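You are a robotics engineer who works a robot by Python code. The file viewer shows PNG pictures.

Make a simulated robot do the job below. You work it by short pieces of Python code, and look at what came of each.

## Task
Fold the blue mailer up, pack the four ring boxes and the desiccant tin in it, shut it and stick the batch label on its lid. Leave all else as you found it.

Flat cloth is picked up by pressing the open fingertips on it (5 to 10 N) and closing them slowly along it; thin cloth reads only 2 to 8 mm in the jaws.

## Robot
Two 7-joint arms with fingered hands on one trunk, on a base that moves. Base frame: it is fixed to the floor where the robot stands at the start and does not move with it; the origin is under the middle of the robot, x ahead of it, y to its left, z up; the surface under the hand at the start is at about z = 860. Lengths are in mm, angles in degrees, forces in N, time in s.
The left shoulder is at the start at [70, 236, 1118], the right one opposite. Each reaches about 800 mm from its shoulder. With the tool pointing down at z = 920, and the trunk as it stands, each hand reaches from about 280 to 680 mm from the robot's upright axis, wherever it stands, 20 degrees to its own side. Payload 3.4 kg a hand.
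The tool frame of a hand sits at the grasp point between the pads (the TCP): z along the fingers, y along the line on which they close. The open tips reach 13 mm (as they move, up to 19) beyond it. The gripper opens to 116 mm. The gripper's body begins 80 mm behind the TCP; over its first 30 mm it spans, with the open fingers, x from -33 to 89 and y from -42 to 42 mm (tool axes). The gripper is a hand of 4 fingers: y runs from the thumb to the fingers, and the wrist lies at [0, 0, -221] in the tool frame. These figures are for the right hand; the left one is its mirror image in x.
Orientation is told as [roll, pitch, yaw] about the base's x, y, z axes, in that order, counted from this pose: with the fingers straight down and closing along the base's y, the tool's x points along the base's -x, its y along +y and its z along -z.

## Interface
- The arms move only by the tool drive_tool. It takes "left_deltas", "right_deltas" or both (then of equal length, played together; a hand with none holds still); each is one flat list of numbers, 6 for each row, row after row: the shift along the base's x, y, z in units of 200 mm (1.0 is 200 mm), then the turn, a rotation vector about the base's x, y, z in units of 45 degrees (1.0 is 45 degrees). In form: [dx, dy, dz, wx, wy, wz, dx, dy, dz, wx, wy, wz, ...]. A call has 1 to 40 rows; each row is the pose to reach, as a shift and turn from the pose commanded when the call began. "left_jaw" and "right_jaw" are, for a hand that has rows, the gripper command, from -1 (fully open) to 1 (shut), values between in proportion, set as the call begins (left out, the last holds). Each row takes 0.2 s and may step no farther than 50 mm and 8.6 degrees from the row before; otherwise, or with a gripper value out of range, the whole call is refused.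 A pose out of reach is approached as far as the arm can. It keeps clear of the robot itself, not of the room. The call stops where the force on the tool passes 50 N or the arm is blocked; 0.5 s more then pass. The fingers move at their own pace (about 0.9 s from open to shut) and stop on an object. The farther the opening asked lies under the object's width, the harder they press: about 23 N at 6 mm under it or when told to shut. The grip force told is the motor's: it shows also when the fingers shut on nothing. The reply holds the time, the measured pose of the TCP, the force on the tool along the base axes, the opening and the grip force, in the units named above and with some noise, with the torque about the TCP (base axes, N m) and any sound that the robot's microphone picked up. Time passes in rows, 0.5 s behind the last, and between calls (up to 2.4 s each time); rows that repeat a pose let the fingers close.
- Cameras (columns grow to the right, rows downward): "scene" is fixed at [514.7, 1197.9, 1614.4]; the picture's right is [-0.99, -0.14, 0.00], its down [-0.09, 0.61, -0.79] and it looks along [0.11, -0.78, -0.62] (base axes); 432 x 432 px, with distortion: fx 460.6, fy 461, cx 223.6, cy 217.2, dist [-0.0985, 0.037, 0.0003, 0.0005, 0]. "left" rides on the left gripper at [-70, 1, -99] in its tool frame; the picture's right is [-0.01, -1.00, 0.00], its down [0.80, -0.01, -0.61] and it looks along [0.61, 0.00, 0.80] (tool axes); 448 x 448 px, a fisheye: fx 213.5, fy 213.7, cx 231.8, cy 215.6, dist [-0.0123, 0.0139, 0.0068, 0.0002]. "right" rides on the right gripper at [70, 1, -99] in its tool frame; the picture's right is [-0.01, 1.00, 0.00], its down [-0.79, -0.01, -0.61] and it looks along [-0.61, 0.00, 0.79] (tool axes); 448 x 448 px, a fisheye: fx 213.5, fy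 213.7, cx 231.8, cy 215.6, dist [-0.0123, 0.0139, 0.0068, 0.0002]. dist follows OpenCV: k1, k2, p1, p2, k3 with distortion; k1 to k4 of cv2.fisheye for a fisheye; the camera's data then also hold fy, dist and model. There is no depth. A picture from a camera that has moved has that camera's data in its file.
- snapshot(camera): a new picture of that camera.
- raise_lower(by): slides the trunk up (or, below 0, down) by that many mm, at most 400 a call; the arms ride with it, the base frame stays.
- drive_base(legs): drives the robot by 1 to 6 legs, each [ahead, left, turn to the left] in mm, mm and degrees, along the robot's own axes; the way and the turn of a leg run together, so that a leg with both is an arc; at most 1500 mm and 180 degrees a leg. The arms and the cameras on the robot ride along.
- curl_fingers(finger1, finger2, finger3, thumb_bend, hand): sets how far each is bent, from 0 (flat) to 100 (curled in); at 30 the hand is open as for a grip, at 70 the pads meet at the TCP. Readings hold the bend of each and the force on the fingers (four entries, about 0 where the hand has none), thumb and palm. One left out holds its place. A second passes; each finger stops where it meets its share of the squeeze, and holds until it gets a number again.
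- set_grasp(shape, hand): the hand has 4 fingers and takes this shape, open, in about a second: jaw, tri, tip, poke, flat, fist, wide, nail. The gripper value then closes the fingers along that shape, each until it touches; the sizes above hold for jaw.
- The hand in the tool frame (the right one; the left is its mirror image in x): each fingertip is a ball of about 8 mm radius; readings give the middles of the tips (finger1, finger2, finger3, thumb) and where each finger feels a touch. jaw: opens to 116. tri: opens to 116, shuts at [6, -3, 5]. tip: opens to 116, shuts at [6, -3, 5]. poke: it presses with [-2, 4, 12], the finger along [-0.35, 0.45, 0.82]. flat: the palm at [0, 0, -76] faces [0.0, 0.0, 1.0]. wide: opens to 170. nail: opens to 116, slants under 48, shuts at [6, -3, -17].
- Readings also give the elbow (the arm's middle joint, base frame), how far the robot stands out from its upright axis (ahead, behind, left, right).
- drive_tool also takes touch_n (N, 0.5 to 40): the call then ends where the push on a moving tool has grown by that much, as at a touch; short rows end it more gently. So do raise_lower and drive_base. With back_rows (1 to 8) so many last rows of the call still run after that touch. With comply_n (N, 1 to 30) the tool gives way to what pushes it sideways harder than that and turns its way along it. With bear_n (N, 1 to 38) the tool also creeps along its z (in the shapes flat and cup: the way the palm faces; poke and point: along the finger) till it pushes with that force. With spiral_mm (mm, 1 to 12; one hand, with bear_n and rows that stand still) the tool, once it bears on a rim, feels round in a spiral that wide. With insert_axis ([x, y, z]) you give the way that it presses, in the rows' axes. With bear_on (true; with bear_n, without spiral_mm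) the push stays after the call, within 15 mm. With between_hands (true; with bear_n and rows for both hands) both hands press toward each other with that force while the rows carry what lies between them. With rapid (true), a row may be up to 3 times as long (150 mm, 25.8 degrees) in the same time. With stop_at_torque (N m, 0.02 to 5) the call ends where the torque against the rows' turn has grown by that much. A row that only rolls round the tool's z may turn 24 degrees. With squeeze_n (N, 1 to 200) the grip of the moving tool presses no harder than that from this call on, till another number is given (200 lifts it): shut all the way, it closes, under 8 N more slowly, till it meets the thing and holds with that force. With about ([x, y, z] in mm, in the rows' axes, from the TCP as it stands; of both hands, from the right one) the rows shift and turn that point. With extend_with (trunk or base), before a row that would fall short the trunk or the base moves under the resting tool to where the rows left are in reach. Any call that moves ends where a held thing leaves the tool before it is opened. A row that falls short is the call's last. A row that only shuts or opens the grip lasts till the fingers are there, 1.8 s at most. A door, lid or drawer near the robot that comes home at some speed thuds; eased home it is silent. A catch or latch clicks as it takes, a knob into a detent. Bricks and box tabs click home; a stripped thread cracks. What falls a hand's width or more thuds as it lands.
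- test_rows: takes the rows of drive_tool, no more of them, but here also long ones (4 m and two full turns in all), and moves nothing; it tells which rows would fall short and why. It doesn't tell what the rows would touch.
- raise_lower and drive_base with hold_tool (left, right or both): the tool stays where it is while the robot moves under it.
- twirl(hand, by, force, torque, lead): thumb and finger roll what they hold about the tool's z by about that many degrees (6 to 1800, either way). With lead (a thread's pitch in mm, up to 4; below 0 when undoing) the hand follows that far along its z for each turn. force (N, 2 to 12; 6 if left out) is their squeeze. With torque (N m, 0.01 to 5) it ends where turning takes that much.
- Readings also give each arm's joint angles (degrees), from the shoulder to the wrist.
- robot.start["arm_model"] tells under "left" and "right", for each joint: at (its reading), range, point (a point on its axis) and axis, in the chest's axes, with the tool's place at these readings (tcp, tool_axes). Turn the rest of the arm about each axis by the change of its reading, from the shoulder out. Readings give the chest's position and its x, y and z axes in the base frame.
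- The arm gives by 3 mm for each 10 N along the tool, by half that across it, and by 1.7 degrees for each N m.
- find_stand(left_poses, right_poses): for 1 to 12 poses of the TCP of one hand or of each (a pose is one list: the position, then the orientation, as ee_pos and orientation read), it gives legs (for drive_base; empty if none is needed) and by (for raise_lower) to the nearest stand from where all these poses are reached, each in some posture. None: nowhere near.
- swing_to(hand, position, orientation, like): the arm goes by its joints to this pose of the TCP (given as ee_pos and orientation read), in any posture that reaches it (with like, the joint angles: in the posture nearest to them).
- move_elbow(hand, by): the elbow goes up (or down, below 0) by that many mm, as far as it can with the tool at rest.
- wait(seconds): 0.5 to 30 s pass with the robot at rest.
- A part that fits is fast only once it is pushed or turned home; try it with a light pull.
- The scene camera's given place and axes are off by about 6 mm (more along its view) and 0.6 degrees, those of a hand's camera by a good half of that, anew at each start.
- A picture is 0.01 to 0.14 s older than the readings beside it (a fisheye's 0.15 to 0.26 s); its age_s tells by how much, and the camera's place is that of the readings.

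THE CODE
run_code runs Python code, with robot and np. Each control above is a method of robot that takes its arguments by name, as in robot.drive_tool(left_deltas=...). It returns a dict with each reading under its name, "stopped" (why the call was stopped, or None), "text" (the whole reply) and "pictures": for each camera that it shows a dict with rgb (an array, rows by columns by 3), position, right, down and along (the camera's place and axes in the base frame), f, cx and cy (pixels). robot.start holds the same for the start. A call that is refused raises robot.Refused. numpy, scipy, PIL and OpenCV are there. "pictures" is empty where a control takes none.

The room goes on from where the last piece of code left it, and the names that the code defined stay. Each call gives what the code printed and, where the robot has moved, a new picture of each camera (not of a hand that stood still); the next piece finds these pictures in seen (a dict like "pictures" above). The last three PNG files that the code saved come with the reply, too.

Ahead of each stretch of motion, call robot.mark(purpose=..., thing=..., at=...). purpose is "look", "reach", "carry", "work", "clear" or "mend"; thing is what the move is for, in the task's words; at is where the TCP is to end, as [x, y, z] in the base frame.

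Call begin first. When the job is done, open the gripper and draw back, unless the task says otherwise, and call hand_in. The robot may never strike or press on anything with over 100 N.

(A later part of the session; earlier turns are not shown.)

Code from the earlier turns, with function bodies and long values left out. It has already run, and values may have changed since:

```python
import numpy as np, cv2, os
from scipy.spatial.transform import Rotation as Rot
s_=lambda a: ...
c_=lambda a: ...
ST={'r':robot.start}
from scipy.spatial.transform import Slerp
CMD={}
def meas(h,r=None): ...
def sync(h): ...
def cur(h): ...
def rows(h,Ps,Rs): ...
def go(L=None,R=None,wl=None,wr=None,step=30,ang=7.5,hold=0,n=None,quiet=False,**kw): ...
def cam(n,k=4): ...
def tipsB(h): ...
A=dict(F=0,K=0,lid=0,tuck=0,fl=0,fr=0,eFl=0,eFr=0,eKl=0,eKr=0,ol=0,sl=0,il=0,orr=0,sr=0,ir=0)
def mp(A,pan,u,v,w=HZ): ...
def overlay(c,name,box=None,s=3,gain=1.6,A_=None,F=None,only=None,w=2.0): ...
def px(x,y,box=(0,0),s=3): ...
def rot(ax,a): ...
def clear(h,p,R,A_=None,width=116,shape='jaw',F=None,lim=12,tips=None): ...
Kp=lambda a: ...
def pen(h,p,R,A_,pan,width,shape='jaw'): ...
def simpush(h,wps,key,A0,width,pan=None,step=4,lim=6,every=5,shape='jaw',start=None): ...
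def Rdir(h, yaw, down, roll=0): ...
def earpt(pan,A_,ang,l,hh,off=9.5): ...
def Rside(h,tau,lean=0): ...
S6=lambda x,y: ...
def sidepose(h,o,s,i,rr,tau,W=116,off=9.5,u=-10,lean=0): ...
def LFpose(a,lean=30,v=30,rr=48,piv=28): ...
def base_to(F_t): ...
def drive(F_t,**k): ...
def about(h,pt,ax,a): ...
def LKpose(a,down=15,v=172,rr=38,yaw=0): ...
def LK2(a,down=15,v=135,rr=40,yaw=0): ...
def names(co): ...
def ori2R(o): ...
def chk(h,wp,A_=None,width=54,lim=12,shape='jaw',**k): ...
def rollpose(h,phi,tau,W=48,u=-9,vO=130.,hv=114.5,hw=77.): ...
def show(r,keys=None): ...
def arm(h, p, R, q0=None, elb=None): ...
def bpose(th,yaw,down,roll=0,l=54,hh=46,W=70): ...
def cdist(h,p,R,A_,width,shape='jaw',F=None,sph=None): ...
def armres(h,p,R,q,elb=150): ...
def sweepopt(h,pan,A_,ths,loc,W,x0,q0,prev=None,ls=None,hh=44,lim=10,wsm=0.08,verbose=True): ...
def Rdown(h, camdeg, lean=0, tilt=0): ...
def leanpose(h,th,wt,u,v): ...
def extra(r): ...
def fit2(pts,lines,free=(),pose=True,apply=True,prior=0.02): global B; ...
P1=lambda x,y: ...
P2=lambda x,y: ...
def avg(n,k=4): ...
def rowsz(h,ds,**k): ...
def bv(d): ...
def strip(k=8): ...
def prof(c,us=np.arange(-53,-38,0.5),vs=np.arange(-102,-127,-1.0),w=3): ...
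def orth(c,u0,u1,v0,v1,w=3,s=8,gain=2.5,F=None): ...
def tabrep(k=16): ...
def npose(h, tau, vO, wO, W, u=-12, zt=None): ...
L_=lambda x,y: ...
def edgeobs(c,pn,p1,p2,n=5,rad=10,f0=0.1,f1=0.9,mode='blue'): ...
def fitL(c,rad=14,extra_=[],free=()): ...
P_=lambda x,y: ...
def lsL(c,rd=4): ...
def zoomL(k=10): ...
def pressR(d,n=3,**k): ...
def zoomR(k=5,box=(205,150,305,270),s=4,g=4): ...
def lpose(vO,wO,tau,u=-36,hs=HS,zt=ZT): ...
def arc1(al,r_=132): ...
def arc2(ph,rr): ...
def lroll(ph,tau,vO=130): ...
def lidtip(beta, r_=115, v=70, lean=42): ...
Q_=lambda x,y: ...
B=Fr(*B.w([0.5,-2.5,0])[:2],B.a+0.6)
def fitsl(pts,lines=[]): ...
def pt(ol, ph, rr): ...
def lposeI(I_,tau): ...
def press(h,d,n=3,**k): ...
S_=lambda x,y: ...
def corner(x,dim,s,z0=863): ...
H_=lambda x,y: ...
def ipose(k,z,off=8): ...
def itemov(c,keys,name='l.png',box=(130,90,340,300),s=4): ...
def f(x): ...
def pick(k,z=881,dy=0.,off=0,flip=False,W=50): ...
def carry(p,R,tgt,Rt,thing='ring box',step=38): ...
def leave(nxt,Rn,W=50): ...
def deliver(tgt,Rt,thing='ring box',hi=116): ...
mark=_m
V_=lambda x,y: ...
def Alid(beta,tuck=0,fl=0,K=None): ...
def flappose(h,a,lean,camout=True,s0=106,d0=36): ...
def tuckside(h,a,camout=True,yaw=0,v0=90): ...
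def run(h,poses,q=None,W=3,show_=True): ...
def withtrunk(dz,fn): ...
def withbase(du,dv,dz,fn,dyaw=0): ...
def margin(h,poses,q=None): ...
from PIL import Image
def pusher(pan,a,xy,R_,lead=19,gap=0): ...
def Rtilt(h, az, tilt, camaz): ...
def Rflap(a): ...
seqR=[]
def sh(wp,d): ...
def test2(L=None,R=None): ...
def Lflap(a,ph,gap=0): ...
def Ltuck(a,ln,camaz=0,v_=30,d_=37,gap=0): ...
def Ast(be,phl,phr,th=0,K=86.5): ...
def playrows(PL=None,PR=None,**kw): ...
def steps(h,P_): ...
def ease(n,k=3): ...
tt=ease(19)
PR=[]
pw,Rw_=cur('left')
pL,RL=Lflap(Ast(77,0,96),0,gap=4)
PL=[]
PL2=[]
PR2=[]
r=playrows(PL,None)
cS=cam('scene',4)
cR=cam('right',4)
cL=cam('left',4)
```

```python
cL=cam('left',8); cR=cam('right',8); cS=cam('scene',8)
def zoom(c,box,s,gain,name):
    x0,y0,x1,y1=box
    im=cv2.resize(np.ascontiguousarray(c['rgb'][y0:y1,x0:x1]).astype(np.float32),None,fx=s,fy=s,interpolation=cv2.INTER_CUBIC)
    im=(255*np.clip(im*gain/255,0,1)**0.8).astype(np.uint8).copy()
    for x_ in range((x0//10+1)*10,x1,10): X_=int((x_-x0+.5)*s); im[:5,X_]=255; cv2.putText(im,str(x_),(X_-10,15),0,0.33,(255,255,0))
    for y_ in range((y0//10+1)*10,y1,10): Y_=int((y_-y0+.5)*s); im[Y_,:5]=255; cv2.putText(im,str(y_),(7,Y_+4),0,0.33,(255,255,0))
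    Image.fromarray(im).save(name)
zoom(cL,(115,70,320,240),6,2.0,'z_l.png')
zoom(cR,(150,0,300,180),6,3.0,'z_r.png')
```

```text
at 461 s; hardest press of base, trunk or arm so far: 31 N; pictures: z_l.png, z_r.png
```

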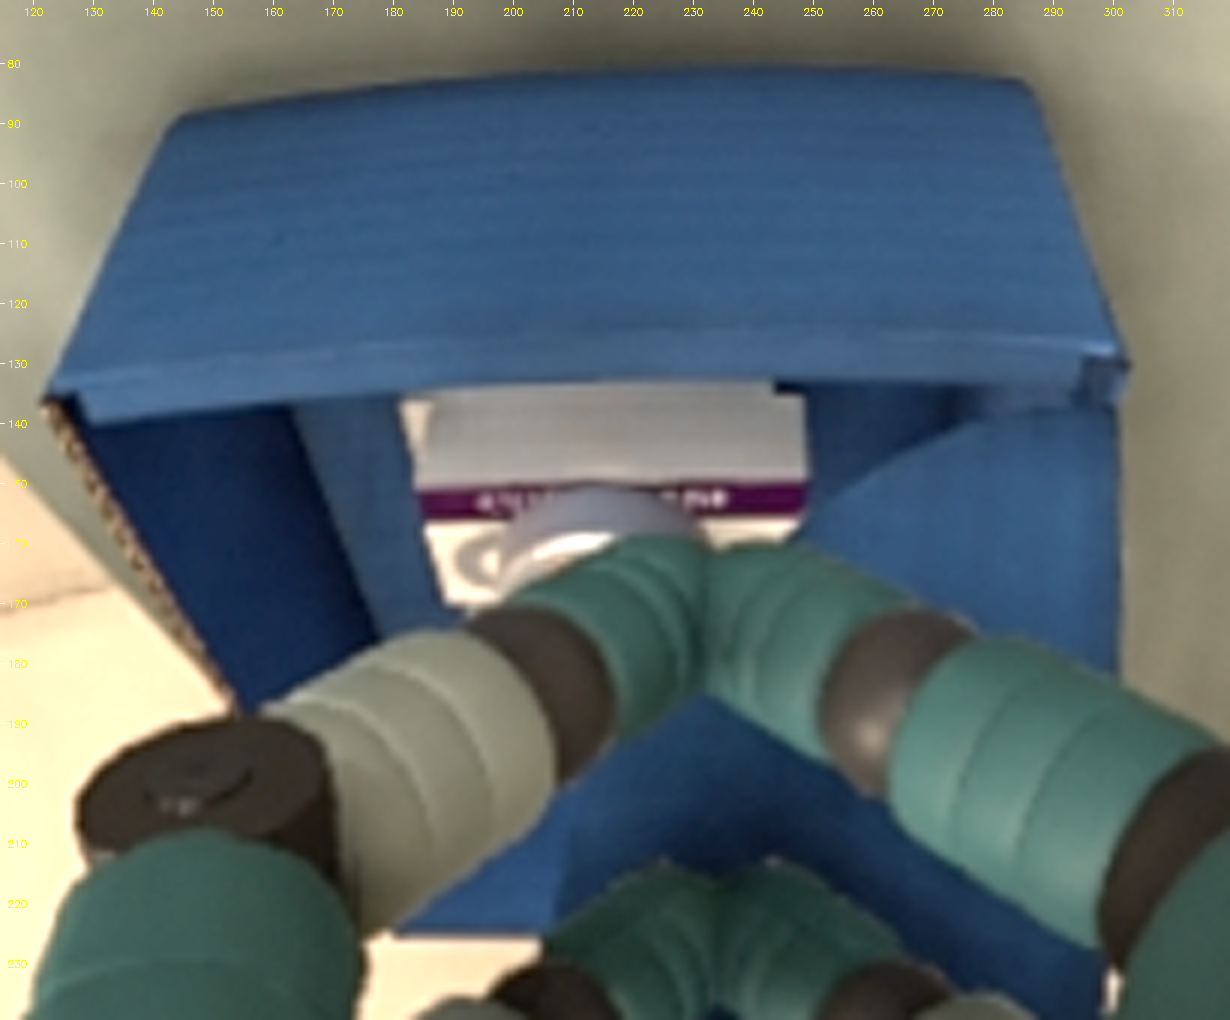

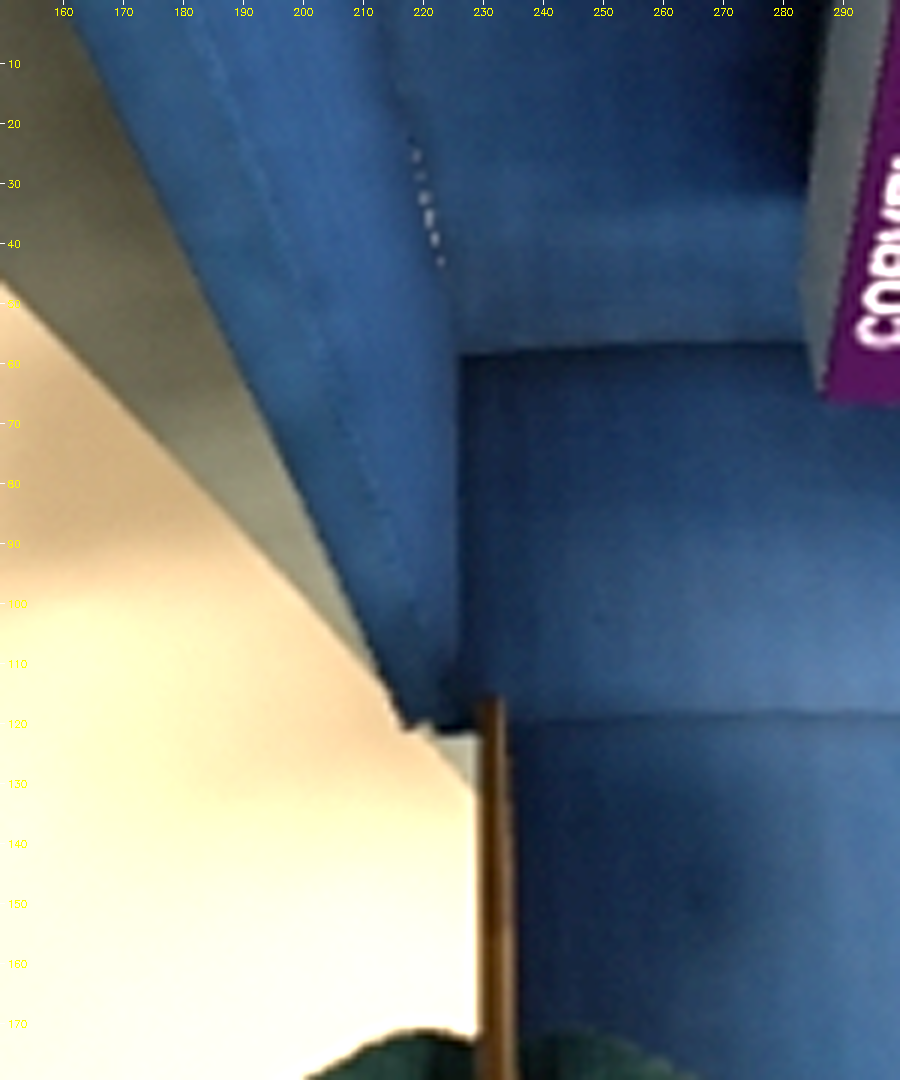

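```python
pts=[(cL,'ol',(-78,120.5,0),(144,88.5)),(cL,'ol',(78,120.5,0),(285.5,82.5)),(cL,'ol',(-78,194,0),(122.5,133.5)),(cL,'ol',(78,194,0),(302,128))]
lines=[(cL,'sl',(-70,202,0),(70,202,0),[(140,139),(180,135.5),(220,133),(260,133)]),
(cL,'F',(-150.5,117,1.5),(-150.5,11,1.5),[(130,147.5),(140,164),(150,181.5)]),
(cL,'sr',(-70,-193,0),(70,-193,0),[(185,225),(203,225.3)]),
(cR,'sr',(-70,-193,0),(70,-193,0),[(162,2),(180,37),(200,82),(214,116)]),
(cR,'base',(76,-110,3),(76,110,3),[(230,58.3),(280,56.5)]),
(cR,'K',(149,-110,3),(149,110,3),[(240,119),(295,118)]),
(cL,'lid',(155,111.5,0),(300,111.5,0),[(300.5,145),(301,175)]),
(cL,'fl',(159,126,0),(172,143,0),[(273,141.5),(260,148)])]
Bsave=B
fit2(pts,lines,free=('K','lid','F'),apply=False)
fit2(pts,lines[:3]+lines[6:],free=('lid','F'),apply=False)
```

```text
fit [-6.7  0.1 -0.2] {'K': 87.5, 'lid': 14.0, 'F': 86.9} res [ 0.1 -1.8 -0.3 -0.6  1.9 -2.4 -2.  -2.3  1.4  1.6  0.9  0.7  0.3 -0.3 -0.  -1.7 -1.3 -1.3 -2.2 -1.3 -0.1 -0.3 -0.   1.5  1.7  1.   0.2  0.1 -0.9]
fit [-6.6 -1.4  0.1] {'lid': 16.0, 'F': 87.2} res [ 0.1 -0.4 -1.   0.1  2.  -0.8 -3.  -1.5 -0.   0.3 -0.3 -0.3  0.2 -0.3  0.1 -2.  -1.6  1.2 -0.2  0.7 -0.4]
at 461 s; hardest press of base, trunk or arm so far: 31 N; pictures: none, as the robot has not moved
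```

```python
fit2(pts,lines,free=('K','lid','F'),apply=True)
BE=180-A['K']-A['lid']; KK=A['K']; print(BE,KK)
def hinge(): return mp(A,'K',150.5,0)
def about_hinge(pose,d):
    Q=rot([0,-1,0],d); h0=hinge(); return h0+Q@(pose[0]-h0),Q@pose[1]
print('check',about_hinge((mp(A,'lid',302.5,0),np.eye(3)),10)[0],mp(Ast(BE-10,90,90,0,KK),'lid',302.5,0))
pR0=cur('right'); print(pR0[0],Rflap(Ast(BE,97,97,0,KK))[0],cur('left')[0],Lflap(Ast(BE,97,97,0,KK),97)[0])
PL=[];PR=[]
for i,t_ in enumerate(ease(13)):
    d_=(BE-48)*t_; a=Ast(BE-d_,min(102,98.5+1.8*i),97,0,KK)
    PL.append(Lflap(a,97)); PR.append(about_hinge(pR0,d_))
    a['fl']=93
    c1=[c_2 for c_2 in clear('left',*PL[-1],a,0,lim=8) if not c_2[1].startswith('tip')]; c2=[c_2 for c_2 in clear('right',*PR[-1],a,3,lim=12) if c_2[0]!='fr']
    if c1 or c2: print(round(BE-d_),c1,c2)
print(steps('left',PL),steps('right',PR)); test2(L=PL,R=PR)
```

```text
fit [-6.7  0.1 -0.2] {'K': 87.5, 'lid': 14.0, 'F': 86.9} res [ 0.1 -1.8 -0.3 -0.6  1.9 -2.4 -2.  -2.3  1.4  1.6  0.9  0.7  0.3 -0.3 -0.  -1.7 -1.3 -1.3 -2.2 -1.3 -0.1 -0.3 -0.   1.5  1.7  1.   0.2  0.1 -0.9]
78.43468702877357 87.53483107482457
check [ 24.77051641   0.         215.79231767] [ 24.77051641   0.         215.79231767]
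[  29.4448663  -106.8610722   159.95995865] [  23.69693176 -105.22102312  158.5544115 ] [ 20.18917224 134.0652428  156.53542047] [ 14.612963   133.72572175 157.82323801]
78 [] [('lid', 'tip1', 5.1)]
76 [] [('lid', 'tip1', 5.1)]
74 [] [('lid', 'tip1', 5.1)]
71 [('lid', 'mid3', 7.9)] [('lid', 'tip1', 5.1)]
68 [('lid', 'mid3', 7.6)] [('lid', 'tip1', 5.1)]
65 [('lid', 'mid3', 7.4)] [('lid', 'tip1', 5.1)]
62 [('lid', 'mid3', 7.2)] [('lid', 'tip1', 5.1)]
59 [('lid', 'mid3', 7.1)] [('lid', 'tip1', 5.1)]
56 [('lid', 'mid3', 7.0)] [('lid', 'tip1', 5.1)]
53 [('lid', 'mid3', 6.9)] [('lid', 'tip1', 5.1)]
50 [('lid', 'mid3', 6.9)] [('lid', 'tip1', 5.1)]
49 [('lid', 'mid3', 6.8)] [('lid', 'tip1', 5.1)]
48 [('lid', 'mid3', 6.8)] [('lid', 'tip1', 5.1)]
[7.  0.2] [5.3 3. ]
TEST every row is in reach | []
at 461 s; hardest press of base, trunk or arm so far: 31 N; pictures: scene
```

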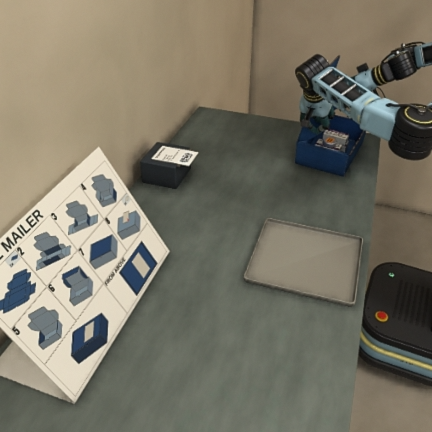

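```python
pL0=cur('left'); PL=[];PR=[]
for i,t_ in enumerate(ease(13)):
    d_=(BE-48)*t_
    PL.append(about_hinge((pL0[0]+[0,-min(4,2*(i+1)),0],pL0[1]),d_)); PR.append(about_hinge(pR0,d_))
mark('work','mailer lid',PR[-1][0])
r=playrows(PL,PR); print(tipsB('left'),tipsB('right'))
A.update(Ast(48,93,96,0,KK))
cS=cam('scene',4); cR=cam('right',4); cL=cam('left',4)
overlay(cS,'o_s.png',box=(270,45,380,185),s=6,gain=1.5,only=['K','lid','tuck','fl','fr','ol','F'])
overlay(cR,'o_r.png',s=2,gain=2.5,only=['K','lid','tuck','fl','fr','orr','sr','F','sl'],w=1.5)
overlay(cL,'o_l.png',s=2,gain=2.5,only=['K','lid','tuck','fl','ol','sl'],w=1.5); print()
```

```text
t 463.7 stopped: None
L box [-14.1 131.1 115. ] z [ 0.44 -0.5  -0.75] x [-0.25 -0.87  0.43] F [-1.4  1.7 -1.2] T [ 0.03  0.01 -0.02] w 0.1 g 23.3 ff [0.1, 0.0, 0.1, 0.0, 0.0, 0.0] q [65, 85, -78, 128, -91, 40, 27] elb [-359.  409.  330.]
R box [  -7.1 -105.6  121.8] z [ 0.99 -0.07 -0.12] x [-0.12  0.07 -0.99] F [-0.7 -1.4  3.7] T [-0.01  0.09  0.01] w 0.0 g 23.0 ff [21.4, 21.3, 21.7, 0.0, 22.8, 0.0] q [52, 20, -102, 120, -35, -112, 9] elb [-152. -385.  179.]
  >> right_touch: [[19.1, 2.0, 4.3], [-19.4, 0.9, 5.2], [-18.5, -2.0, 3.8], [18.5, -0.7, 4.4]]
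[[-12.8 144.6 100.7]
 [-22.2 112.9 119.1]
 [-13.1 113.3 123.5]
 [ -4.2 145.3 106.3]] [[  -5.2  -98.4  102.7]
 [  -0.9 -101.3  140.3]
 [  -1.9 -113.5  139.7]
 [  -5.7 -110.5  102.6]]
at 464 s; hardest press of base, trunk or arm so far: 31 N; pictures: scene, right, left, o_s.png, o_r.png, o_l.png
```

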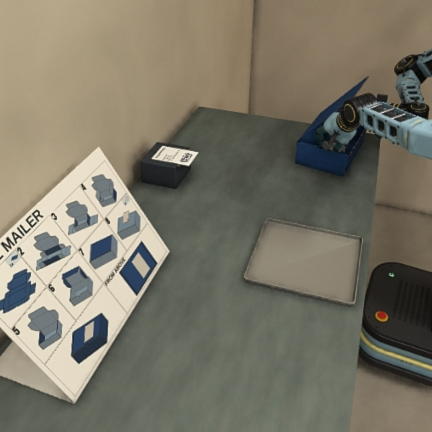

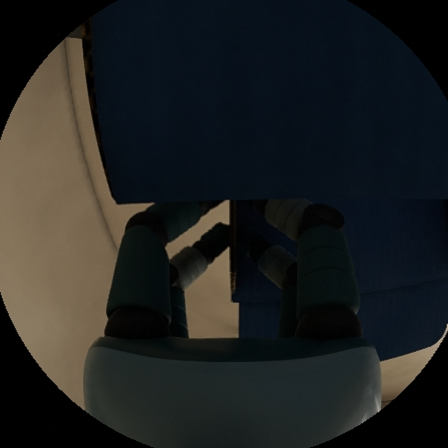

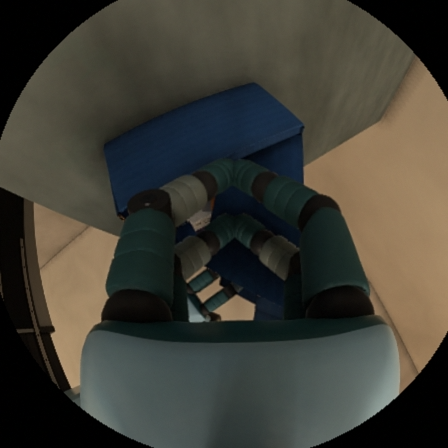

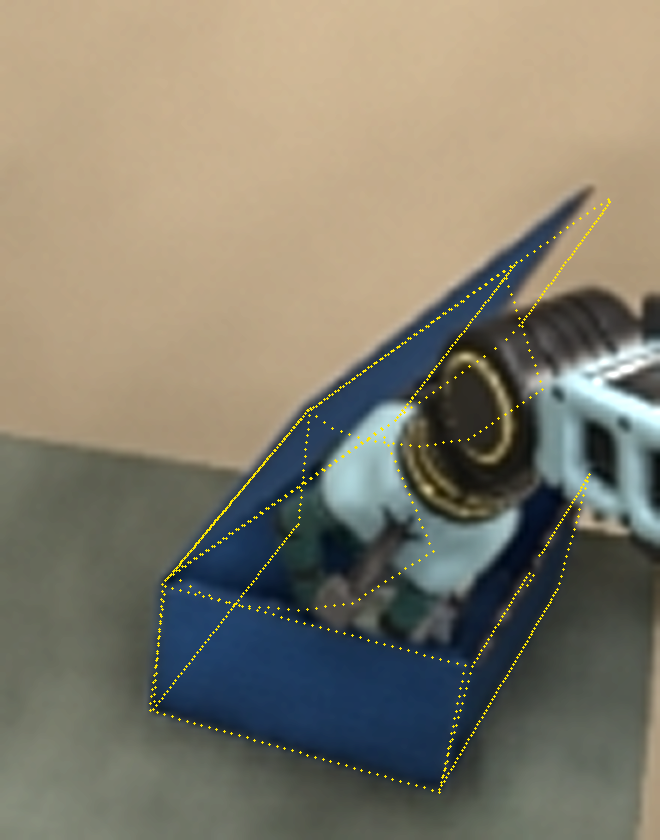

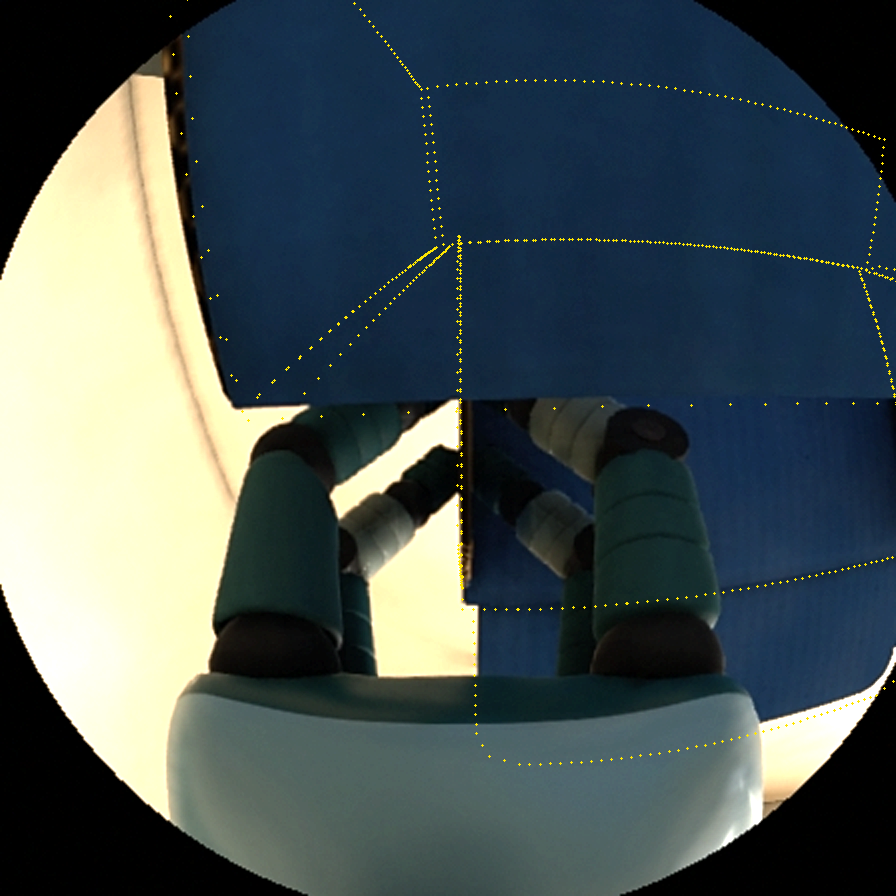

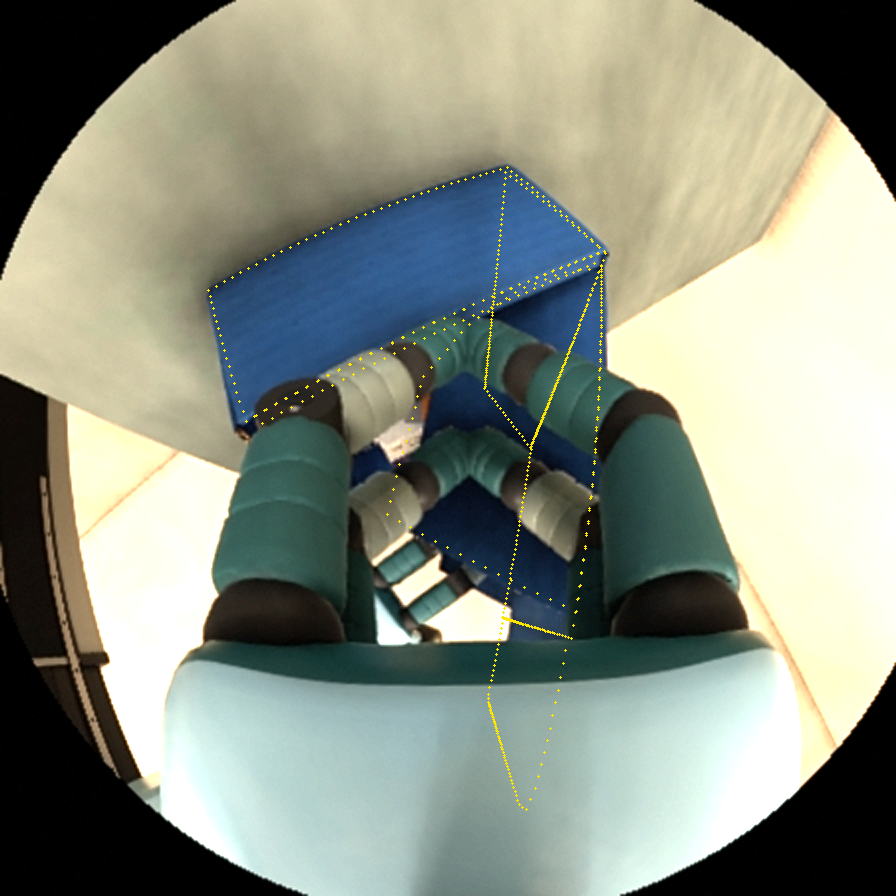

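```python
pts=[(cS,'tuck',(369,-95,1.5),px(590,187,(270,45,380,185),6))]
lines=[edgeobs(cS,'lid',(160,-110,0),(300,-110,0),n=4,rad=4),edgeobs(cS,'tuck',(305,-106,0),(355,-105,0),n=3,rad=5),
 (cL,'lid',(155,111.5,0),(300,111.5,0),[(303.3,140),(303.5,180)]),
 edgeobs(cL,'ol',(-78,120.5,0),(78,120.5,0),n=5,rad=4),edgeobs(cL,'ol',(-78,122,0),(-78,190,0),n=3,rad=4),edgeobs(cL,'ol',(78,122,0),(78,190,0),n=3,rad=4),
 (cR,'F',(-150.5,-110,0),(-150.5,-20,0),[(130,202.5),(260,198.8),(400,199)]),
 (cR,'lid',(302.5,-100,3),(302.5,0,3),[(245,302),(400,289)])]
fit2(pts,lines,free=('K','lid','F','tuck'),apply=False)
fit2(pts,lines,free=('lid',),apply=False)
```

```text
fit [0.8 0.5 0.8] {'K': 87.3, 'lid': 44.0, 'F': 88.1, 'tuck': -2.1} res [ 1.7  0.5  0.4  0.3 -0.  -0.4 -0.4  2.   1.4 -0.7 -0.6  0.1  0.3  0.4  0.7  1.   0.2  0.9 -0.5 -0.5 -0.5 -1.4  0.1  1.1  0.3  0.9]
fit [1.5 0.5 1.2] {'lid': 43.9} res [ 2.   1.1  0.6  0.5  0.1 -0.2 -0.3  1.8  1.  -0.8 -0.9 -0.2  0.1  0.4  0.9  1.3  0.3  1.  -0.3 -0.2 -0.2 -1.3 -0.2  0.6  1.3  1. ]
at 464 s; hardest press of base, trunk or arm so far: 31 N; pictures: none, as the robot has not moved
```

```python
fit2(pts,lines,free=('K','lid','F','tuck'),apply=True)
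BE=180-A['K']-A['lid']; KK=A['K']; print(BE,KK)
pm_,Rm_=meas('right'); pRb,RRb=B.b(pm_),B.R.T@Rm_
for th_ in (45,50,55,60,65,70):
    print(th_,[c_2 for c_2 in clear('right',pRb,RRb,Ast(BE,90,95,th_,KK),3,lim=20) if c_2[0] in('tuck','F')], [c_2 for c_2 in clear('right',pRb,RRb,Ast(BE,90,95,th_,KK),24,lim=20) if c_2[0] in('tuck','lid','sr','orr')])
for camaz in (180,0):
    seqT=[]
    for be,th_,ln in [(BE,0,-15),(BE,30,-8),(BE,60,0),(42,80,5),(34,100,10),(19,100,10)]:
        a=Ast(be,90,90,th_,KK); seqT.append((f'{be:.0f},{th_}',Ltuck(a,ln,camaz,50),a))
    p0_,R0_=cur('left'); pe_,Re_=Ltuck(seqT[0][2],-15,camaz,50,gap=6); sl=Slerp([0,1],Rot.from_matrix([R0_,Re_]))
    wp=[(p0_+[0,20,8],sl(0.06).as_matrix()),([-12,172,175],sl(0.3).as_matrix()),([-22,150,248],sl(0.62).as_matrix()),(pe_+[10,35,22],sl(0.9).as_matrix()),(pe_,Re_)]
    print(camaz,pe_.round()); chk('left',wp,A,width=0,lim=10)
    test2(L=wp+[x_[1] for x_ in seqT]); run('left',seqT,W=0)
```

```text
fit [0.8 0.5 0.8] {'K': 87.3, 'lid': 44.0, 'F': 88.1, 'tuck': -2.1} res [ 1.7  0.5  0.4  0.3 -0.  -0.4 -0.4  2.   1.4 -0.7 -0.6  0.1  0.3  0.4  0.7  1.   0.2  0.9 -0.5 -0.5 -0.5 -1.4  0.1  1.1  0.3  0.9]
48.70947045604966 87.3309388179519
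45 [] [('lid', 'tip1', 7.5), ('orr', 'tip3', 18.3), ('sr', 'tip3', 17.0)]
50 [('tuck', 'palm', 18.5)] [('lid', 'tip1', 7.5), ('tuck', 'palm', 18.5), ('orr', 'tip3', 18.3), ('sr', 'tip3', 17.0)]
55 [('tuck', 'palm', 12.8)] [('lid', 'tip1', 7.5), ('tuck', 'palm', 12.8), ('orr', 'tip3', 18.3), ('sr', 'tip3', 17.0)]
60 [('tuck', 'palm', 7.5)] [('lid', 'tip1', 7.5), ('tuck', 'palm', 7.5), ('orr', 'tip3', 18.3), ('sr', 'tip3', 17.0)]
65 [('tuck', 'palm', 2.9)] [('lid', 'tip1', 7.5), ('tuck', 'palm', 2.9), ('orr', 'tip3', 18.3), ('sr', 'tip3', 17.0)]
70 [('tuck', 'prox1', -1.3)] [('lid', 'tip1', 7.5), ('tuck', 'prox1', -1.3), ('orr', 'tip3', 18.3), ('sr', 'tip3', 17.0)]
180 [-49.  50. 236.]
12 [-34. 105. 255.] [-0.07  0.01 -1.  ] [('tuck', 'tip1', 5.7)]
13 [-38.  91. 257.] [-0.13  0.01 -0.99] [('tuck', 'tip1', 5.4)]
14 [-43.  72. 250.] [-0.2   0.01 -0.98] [('tuck', 'tip2', -1.0)]
15 [-49.  50. 236.] [-0.26 -0.   -0.97] [('tuck', 'tip1', -3.7)]
rows 16
TEST every row is in reach | []
  49,0 [-54.  50. 232.] [ 126   33 -117   99  -49   90  143] 0.0 [-195.  279.  481.] []
  49,30 [-70.  50. 217.] [ 127   38 -116  110  -56   84  150] 0.0 [-209.  300.  478.] []
  49,60 [-77.  50. 196.] [ 127   42 -116  120  -66   78  157] 0.0 [-217.  315.  471.] []
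  42,80 [-86.  50. 164.] [ 121   45 -114  128  -78   75  165] 0.0 [-215.  328.  447.] []
  34,100 [-88.  50. 131.] [  86   50  -86  133 -101   91  170] 0.1 [-206.  344.  336.] []
  19,100 [-98.  50.  90.] [  63   49  -73  135 -115   98  168] 0.1 [-219.  340.  265.] []
0 [-49.  50. 236.]
10 [-37.  94. 257.] [-0.22 -0.13 -0.97] [('tuck', 'tip0', 8.2)]
11 [-43.  73. 251.] [-0.24 -0.06 -0.97] [('tuck', 'tip0', 0.9)]
12 [-49.  50. 236.] [-0.26  0.   -0.97] [('tuck', 'tip0', -3.7)]
rows 13
TEST every row is in reach | []
  49,0 [-54.  50. 232.] [ 122   34 -112   99  -52   93  -35] 0.0 [-190.  285.  466.] []
  49,30 [-70.  50. 217.] [ 120   40 -108  110  -61   88  -27] 0.0 [-200.  308.  453.] []
  49,60 [-77.  50. 196.] [ 116   45 -104  120  -72   85  -20] 0.0 [-207.  325.  436.] []
  42,80 [-86.  50. 164.] [ 110   48 -103  128  -83   83  -14] 0.0 [-208.  336.  412.] []
  34,100 [-88.  50. 131.] [ 103   49 -102  133  -95   81   -8] 0.0 [-207.  342.  385.] []
  19,100 [-98.  50.  90.] [  94   50 -102  135 -105   81   -6] 0.0 [-205.  344.  354.] []
at 464 s; hardest press of base, trunk or arm so far: 31 N; pictures: scene
```

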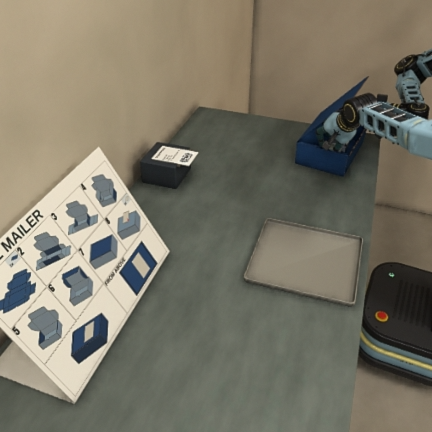

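```python
def Ltk(be,th_,ln,gap=0):
    d_=50-8*np.radians((th_+2)+(BE-be)-(ln+15)); a=Ast(be,90,90,th_,KK)
    return Ltuck(a,ln,0,50,d_,gap),a
p0_,R0_=cur('left'); (pe_,Re_),a=Ltk(BE,-2,-15,gap=5); sl=Slerp([0,1],Rot.from_matrix([R0_,Re_]))
wp=[(p0_+[0,18,8],sl(0.06).as_matrix()),([-14,170,175],sl(0.3).as_matrix()),([-28,152,252],sl(0.62).as_matrix()),(pe_+[8,40,24],sl(0.9).as_matrix()),(pe_,Re_)]
print(pe_); chk('left',wp,A,width=0,lim=10)
mark('reach','mailer tuck flap',pe_)
r=go(L=wp,step=24,hold=1)
cS=cam('scene',4); cR=cam('right',4); cL=cam('left',4)
overlay(cS,'o_s.png',box=(270,45,380,185),s=6,gain=1.5,only=['K','lid','tuck','fl','fr','ol','F'])
overlay(cL,'o_l.png',s=2,gain=2.0,only=['K','lid','tuck','fl','ol','sl','F'],w=0); print()
```

```text
[-56.90092428  50.         246.25613925]
12 [-57.  50. 246.] [-0.26  0.   -0.97] [('tuck', 'tip1', 4.9)]
rows 13
  off left 3.0 0.3
t 467.3 stopped: None
L box [-54.5  48.4 245.7] z [-0.26 -0.   -0.96] x [-0.96  0.    0.26] F [ 0.2 -0.2  0.4] T [ 0.02 -0.02 -0.02] w 0.1 g 23.1 ff [0.0, 0.0, 0.0, 0.1, 0.0, 0.0] q [104, 37, -88, 99, -63, 106, -26] elb [-174.  296.  409.]
R box [  -9.7 -106.1  121.3] z [ 0.99 -0.08 -0.12] x [-0.12  0.07 -0.99] F [-1.3 -0.7  2.9] T [-0.08  0.09  0.04] w 0.0 g 22.8 ff [20.8, 23.2, 22.1, 0.1, 22.6, 0.1] q [52, 20, -102, 120, -35, -112, 9] elb [-158. -383.  184.]
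  >> right_touch: [[18.8, 3.2, 4.5], [-19.0, 0.8, 4.9], [-18.4, -1.9, 3.7], [19.1, 0.2, 4.1]]
at 467 s; hardest press of base, trunk or arm so far: 31 N; pictures: scene, left, o_s.png, o_l.png
```

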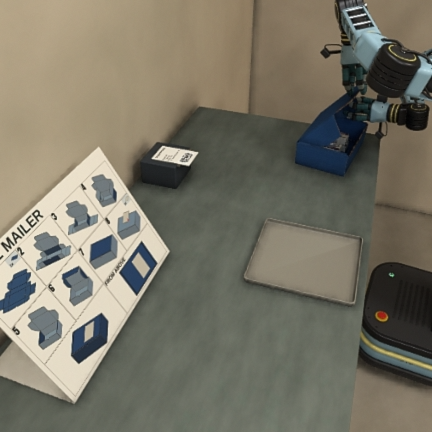

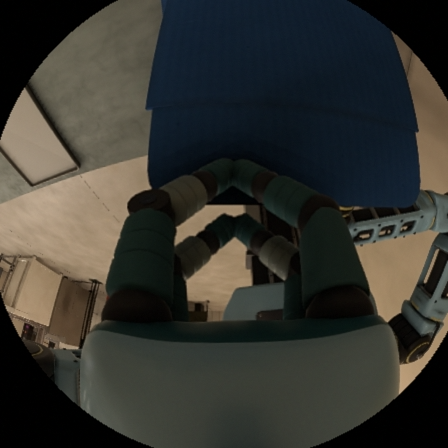

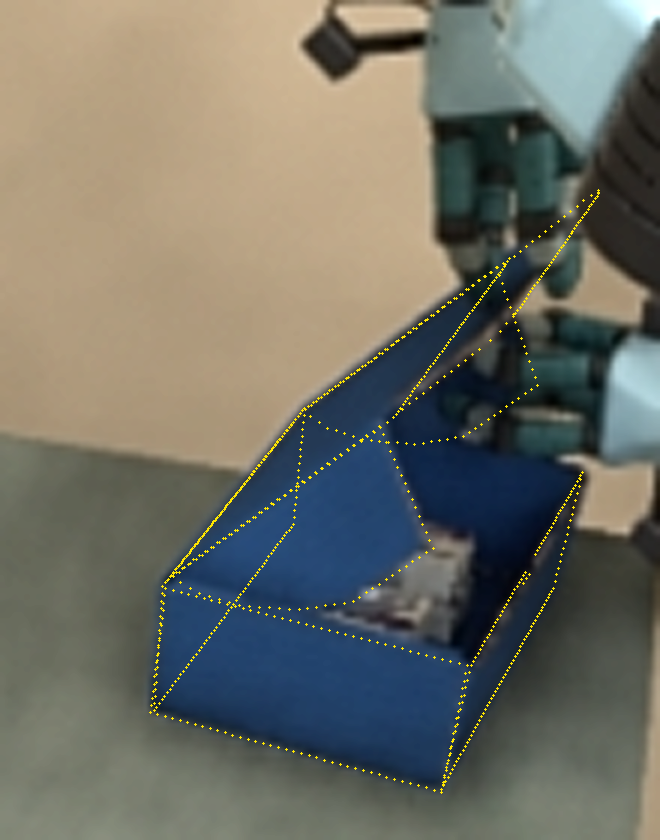

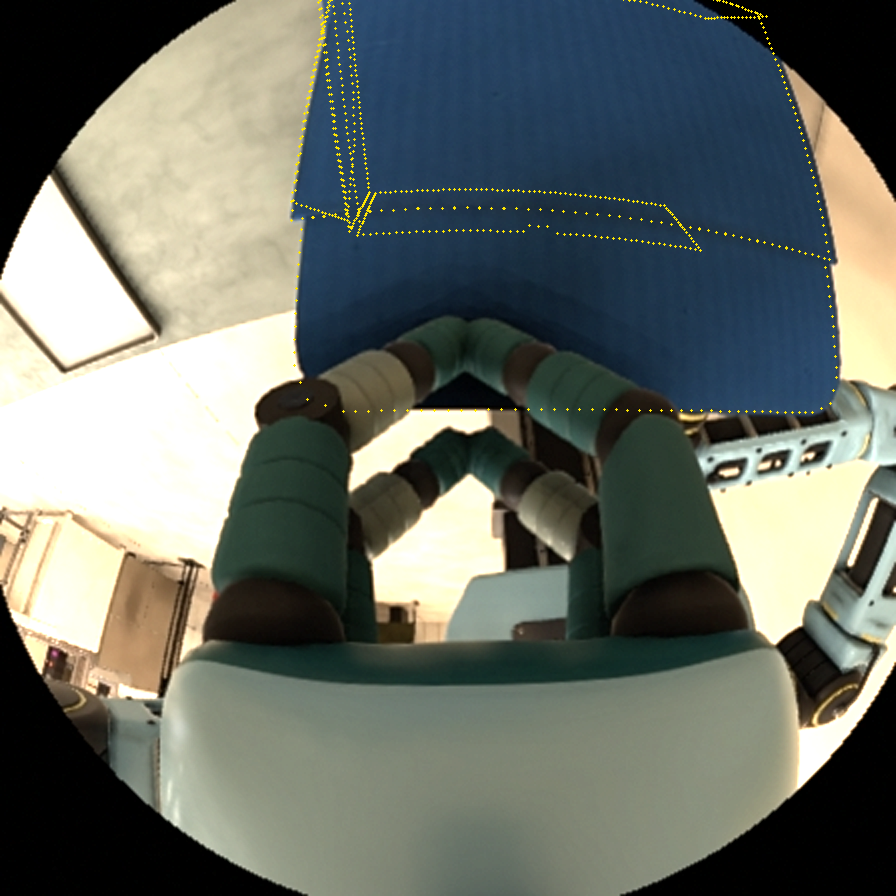

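```python
PL=[]
for t_ in ease(12):
    th_=-2+65*t_; ln=-15+15*t_; P_,a=Ltk(BE,th_,ln,gap=max(0,5-40*t_)); PL.append(P_)
    c1=[c_2 for c_2 in clear('left',*P_,a,0,lim=5) if c_2[1] not in('tip1','tip2')]
    if c1: print(round(th_),c1)
print(steps('left',PL),PL[-1][0])
mark('work','mailer tuck flap',PL[-1][0])
r=playrows(PL,None); print(tipsB('left'),tipsB('right'))
A.update(Ast(BE,90,95,60,KK))
cS=cam('scene',4); cR=cam('right',4); cL=cam('left',4)
overlay(cS,'o_s.png',box=(270,45,380,185),s=6,gain=1.5,only=['K','lid','tuck','fl','fr','ol','F'])
overlay(cR,'o_r.png',s=2,gain=2.5,only=['K','lid','tuck','fr','F'],w=1.5)
overlay(cL,'o_l.png',s=2,gain=2.0,only=['K','lid','tuck','fl','ol','sl','F'],w=0); print()
```

```text
[6.7 1.7] [-82.43448724  50.         192.21689122]
t 470.3 stopped: None
L box [-83.   51.4 195. ] z [ 0.01  0.01 -1.  ] x [-1.    0.   -0.01] F [-0.1 -0.4  6.6] T [ 0.03 -0.16  0.05] w 0.1 g 22.8 ff [0.1, 0.1, 0.0, 0.0, 0.0, 0.1] q [102, 47, -89, 124, -79, 93, -16] elb [-198.  331.  393.]
R box [  -9.5 -105.7  119.4] z [ 0.99 -0.08 -0.12] x [-0.11  0.07 -0.99] F [ 0.4  0.8 -7. ] T [-0.07 -0.08  0.04] w 0.0 g 22.5 ff [19.2, 24.2, 22.3, 0.0, 21.1, 0.1] q [52, 20, -103, 119, -36, -112, 9] elb [-157. -382.  180.]
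  >> right_touch: [[19.1, 2.2, 3.9], [-18.9, 0.3, 4.2], [-18.5, -1.5, 3.4], [19.1, -0.9, 4.1]]
[[ -64.2   56.5  189.5]
 [-102.6   56.4  192.3]
 [-101.9   46.3  191.8]
 [ -64.5   47.2  191.4]] [[  -7.5  -98.6  100.3]
 [  -3.4 -101.4  137.9]
 [  -4.5 -113.6  137.3]
 [  -8.1 -110.6  100.2]]
at 470 s; hardest press of base, trunk or arm so far: 31 N; pictures: scene, left, o_s.png, o_r.png, o_l.png
```

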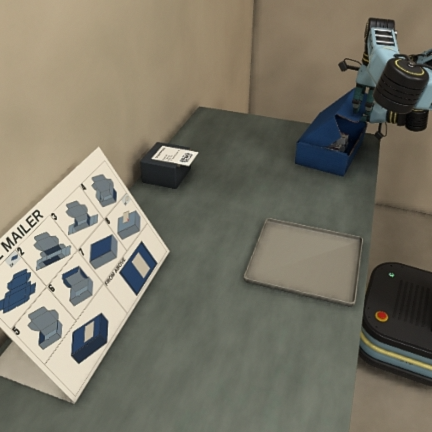

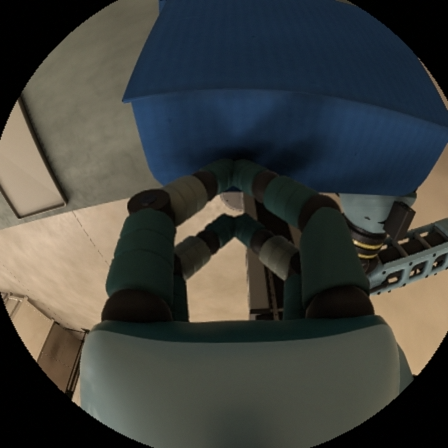

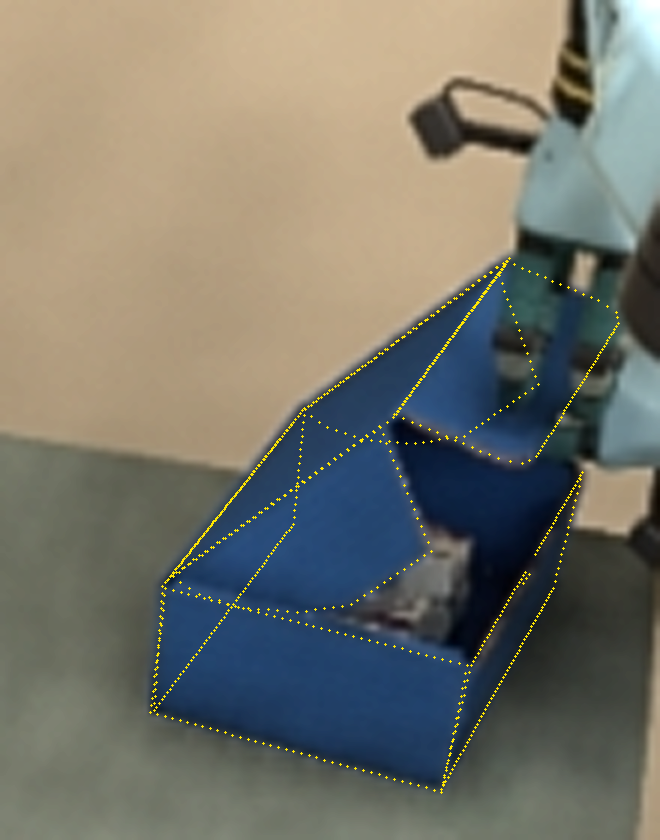

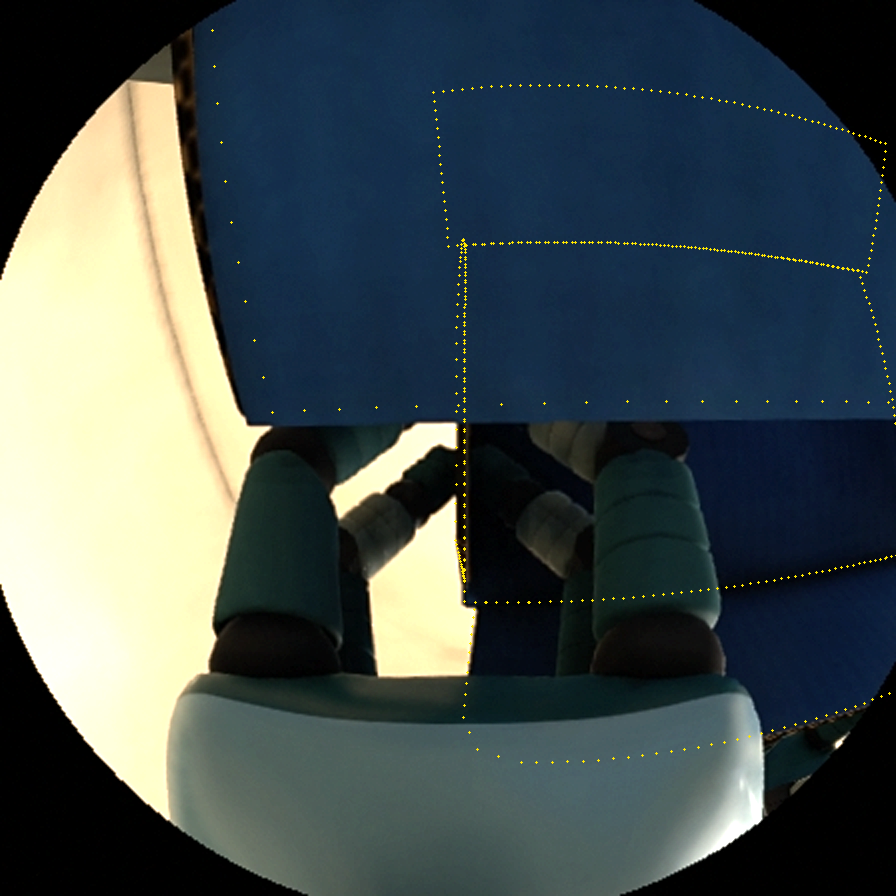

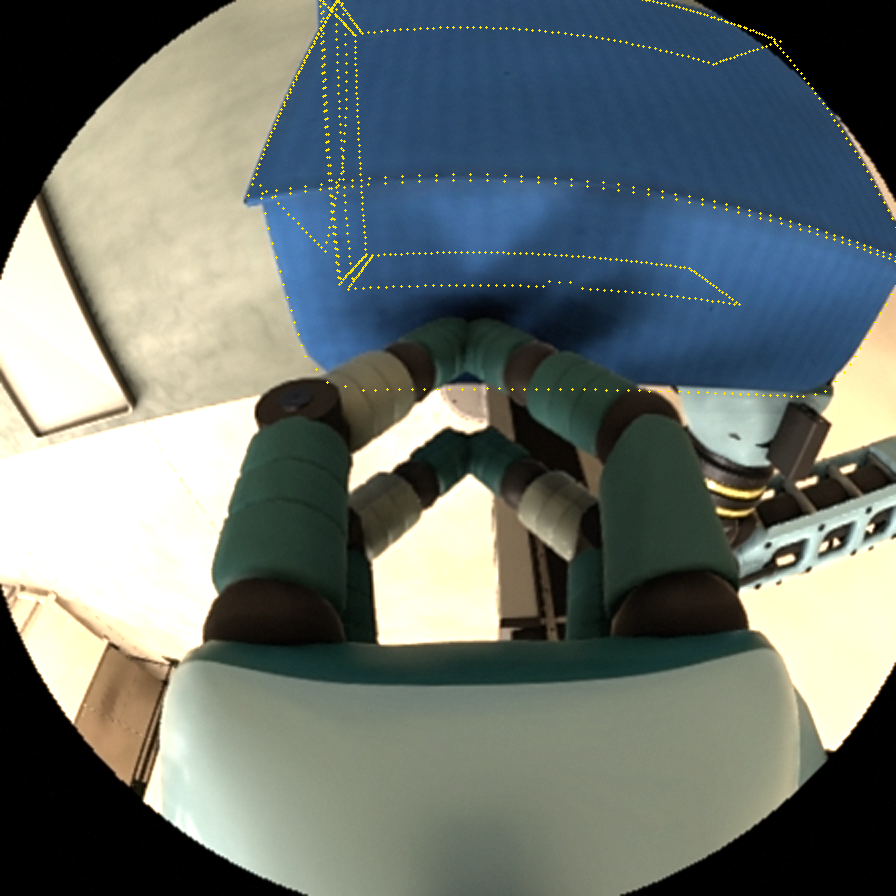

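```python
p0_,R0_=cur('left'); dv_=np.array([-c_(13),0,-s_(13)])
PL=[(p0_+dv_*d_+np.array([0,0,0.3]),R0_) for d_ in (3,7,11,13.5,13.5)]
mark('work','mailer tuck flap',PL[-1][0])
r=playrows(PL,None); print(tipsB('left'),tipsB('right'))
cS=cam('scene',4); cR=cam('right',4); cL=cam('left',6)
overlay(cL,'o_l.png',s=2,gain=2.0,only=['K','lid','tuck','fl','ol','sl','F'],w=0); print()
```

```text
t 471.4 stopped: None
L box [-95.3  51.2 190.7] z [ 0.01  0.   -1.  ] x [-1.    0.   -0.01] F [0.7 0.5 4.4] T [ 0.   -0.16  0.01] w 0.1 g 23.1 ff [0.0, 0.0, 0.0, 0.0, 0.1, 0.0] q [102, 48, -89, 127, -79, 93, -14] elb [-200.  339.  391.]
R box [  -9.4 -105.7  119.6] z [ 0.99 -0.08 -0.12] x [-0.12  0.07 -0.99] F [ 0.1  0.7 -6.3] T [-0.07 -0.07  0.03] w 0.0 g 22.5 ff [19.3, 24.2, 22.3, 0.0, 21.1, 0.0] q [52, 20, -103, 119, -35, -112, 9] elb [-157. -382.  180.]
  >> right_touch: [[19.8, 2.8, 3.7], [-19.1, 1.3, 4.2], [-19.1, -2.2, 4.0], [19.2, -1.0, 4.3]]
[[ -76.5   56.3  185.2]
 [-114.9   56.2  188. ]
 [-114.2   46.1  187.5]
 [ -76.8   47.   187.1]] [[  -7.4  -98.5  100.5]
 [  -3.2 -101.4  138.1]
 [  -4.4 -113.6  137.5]
 [  -8.1 -110.5  100.4]]
at 471 s; hardest press of base, trunk or arm so far: 31 N; pictures: scene, left, o_l.png
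```

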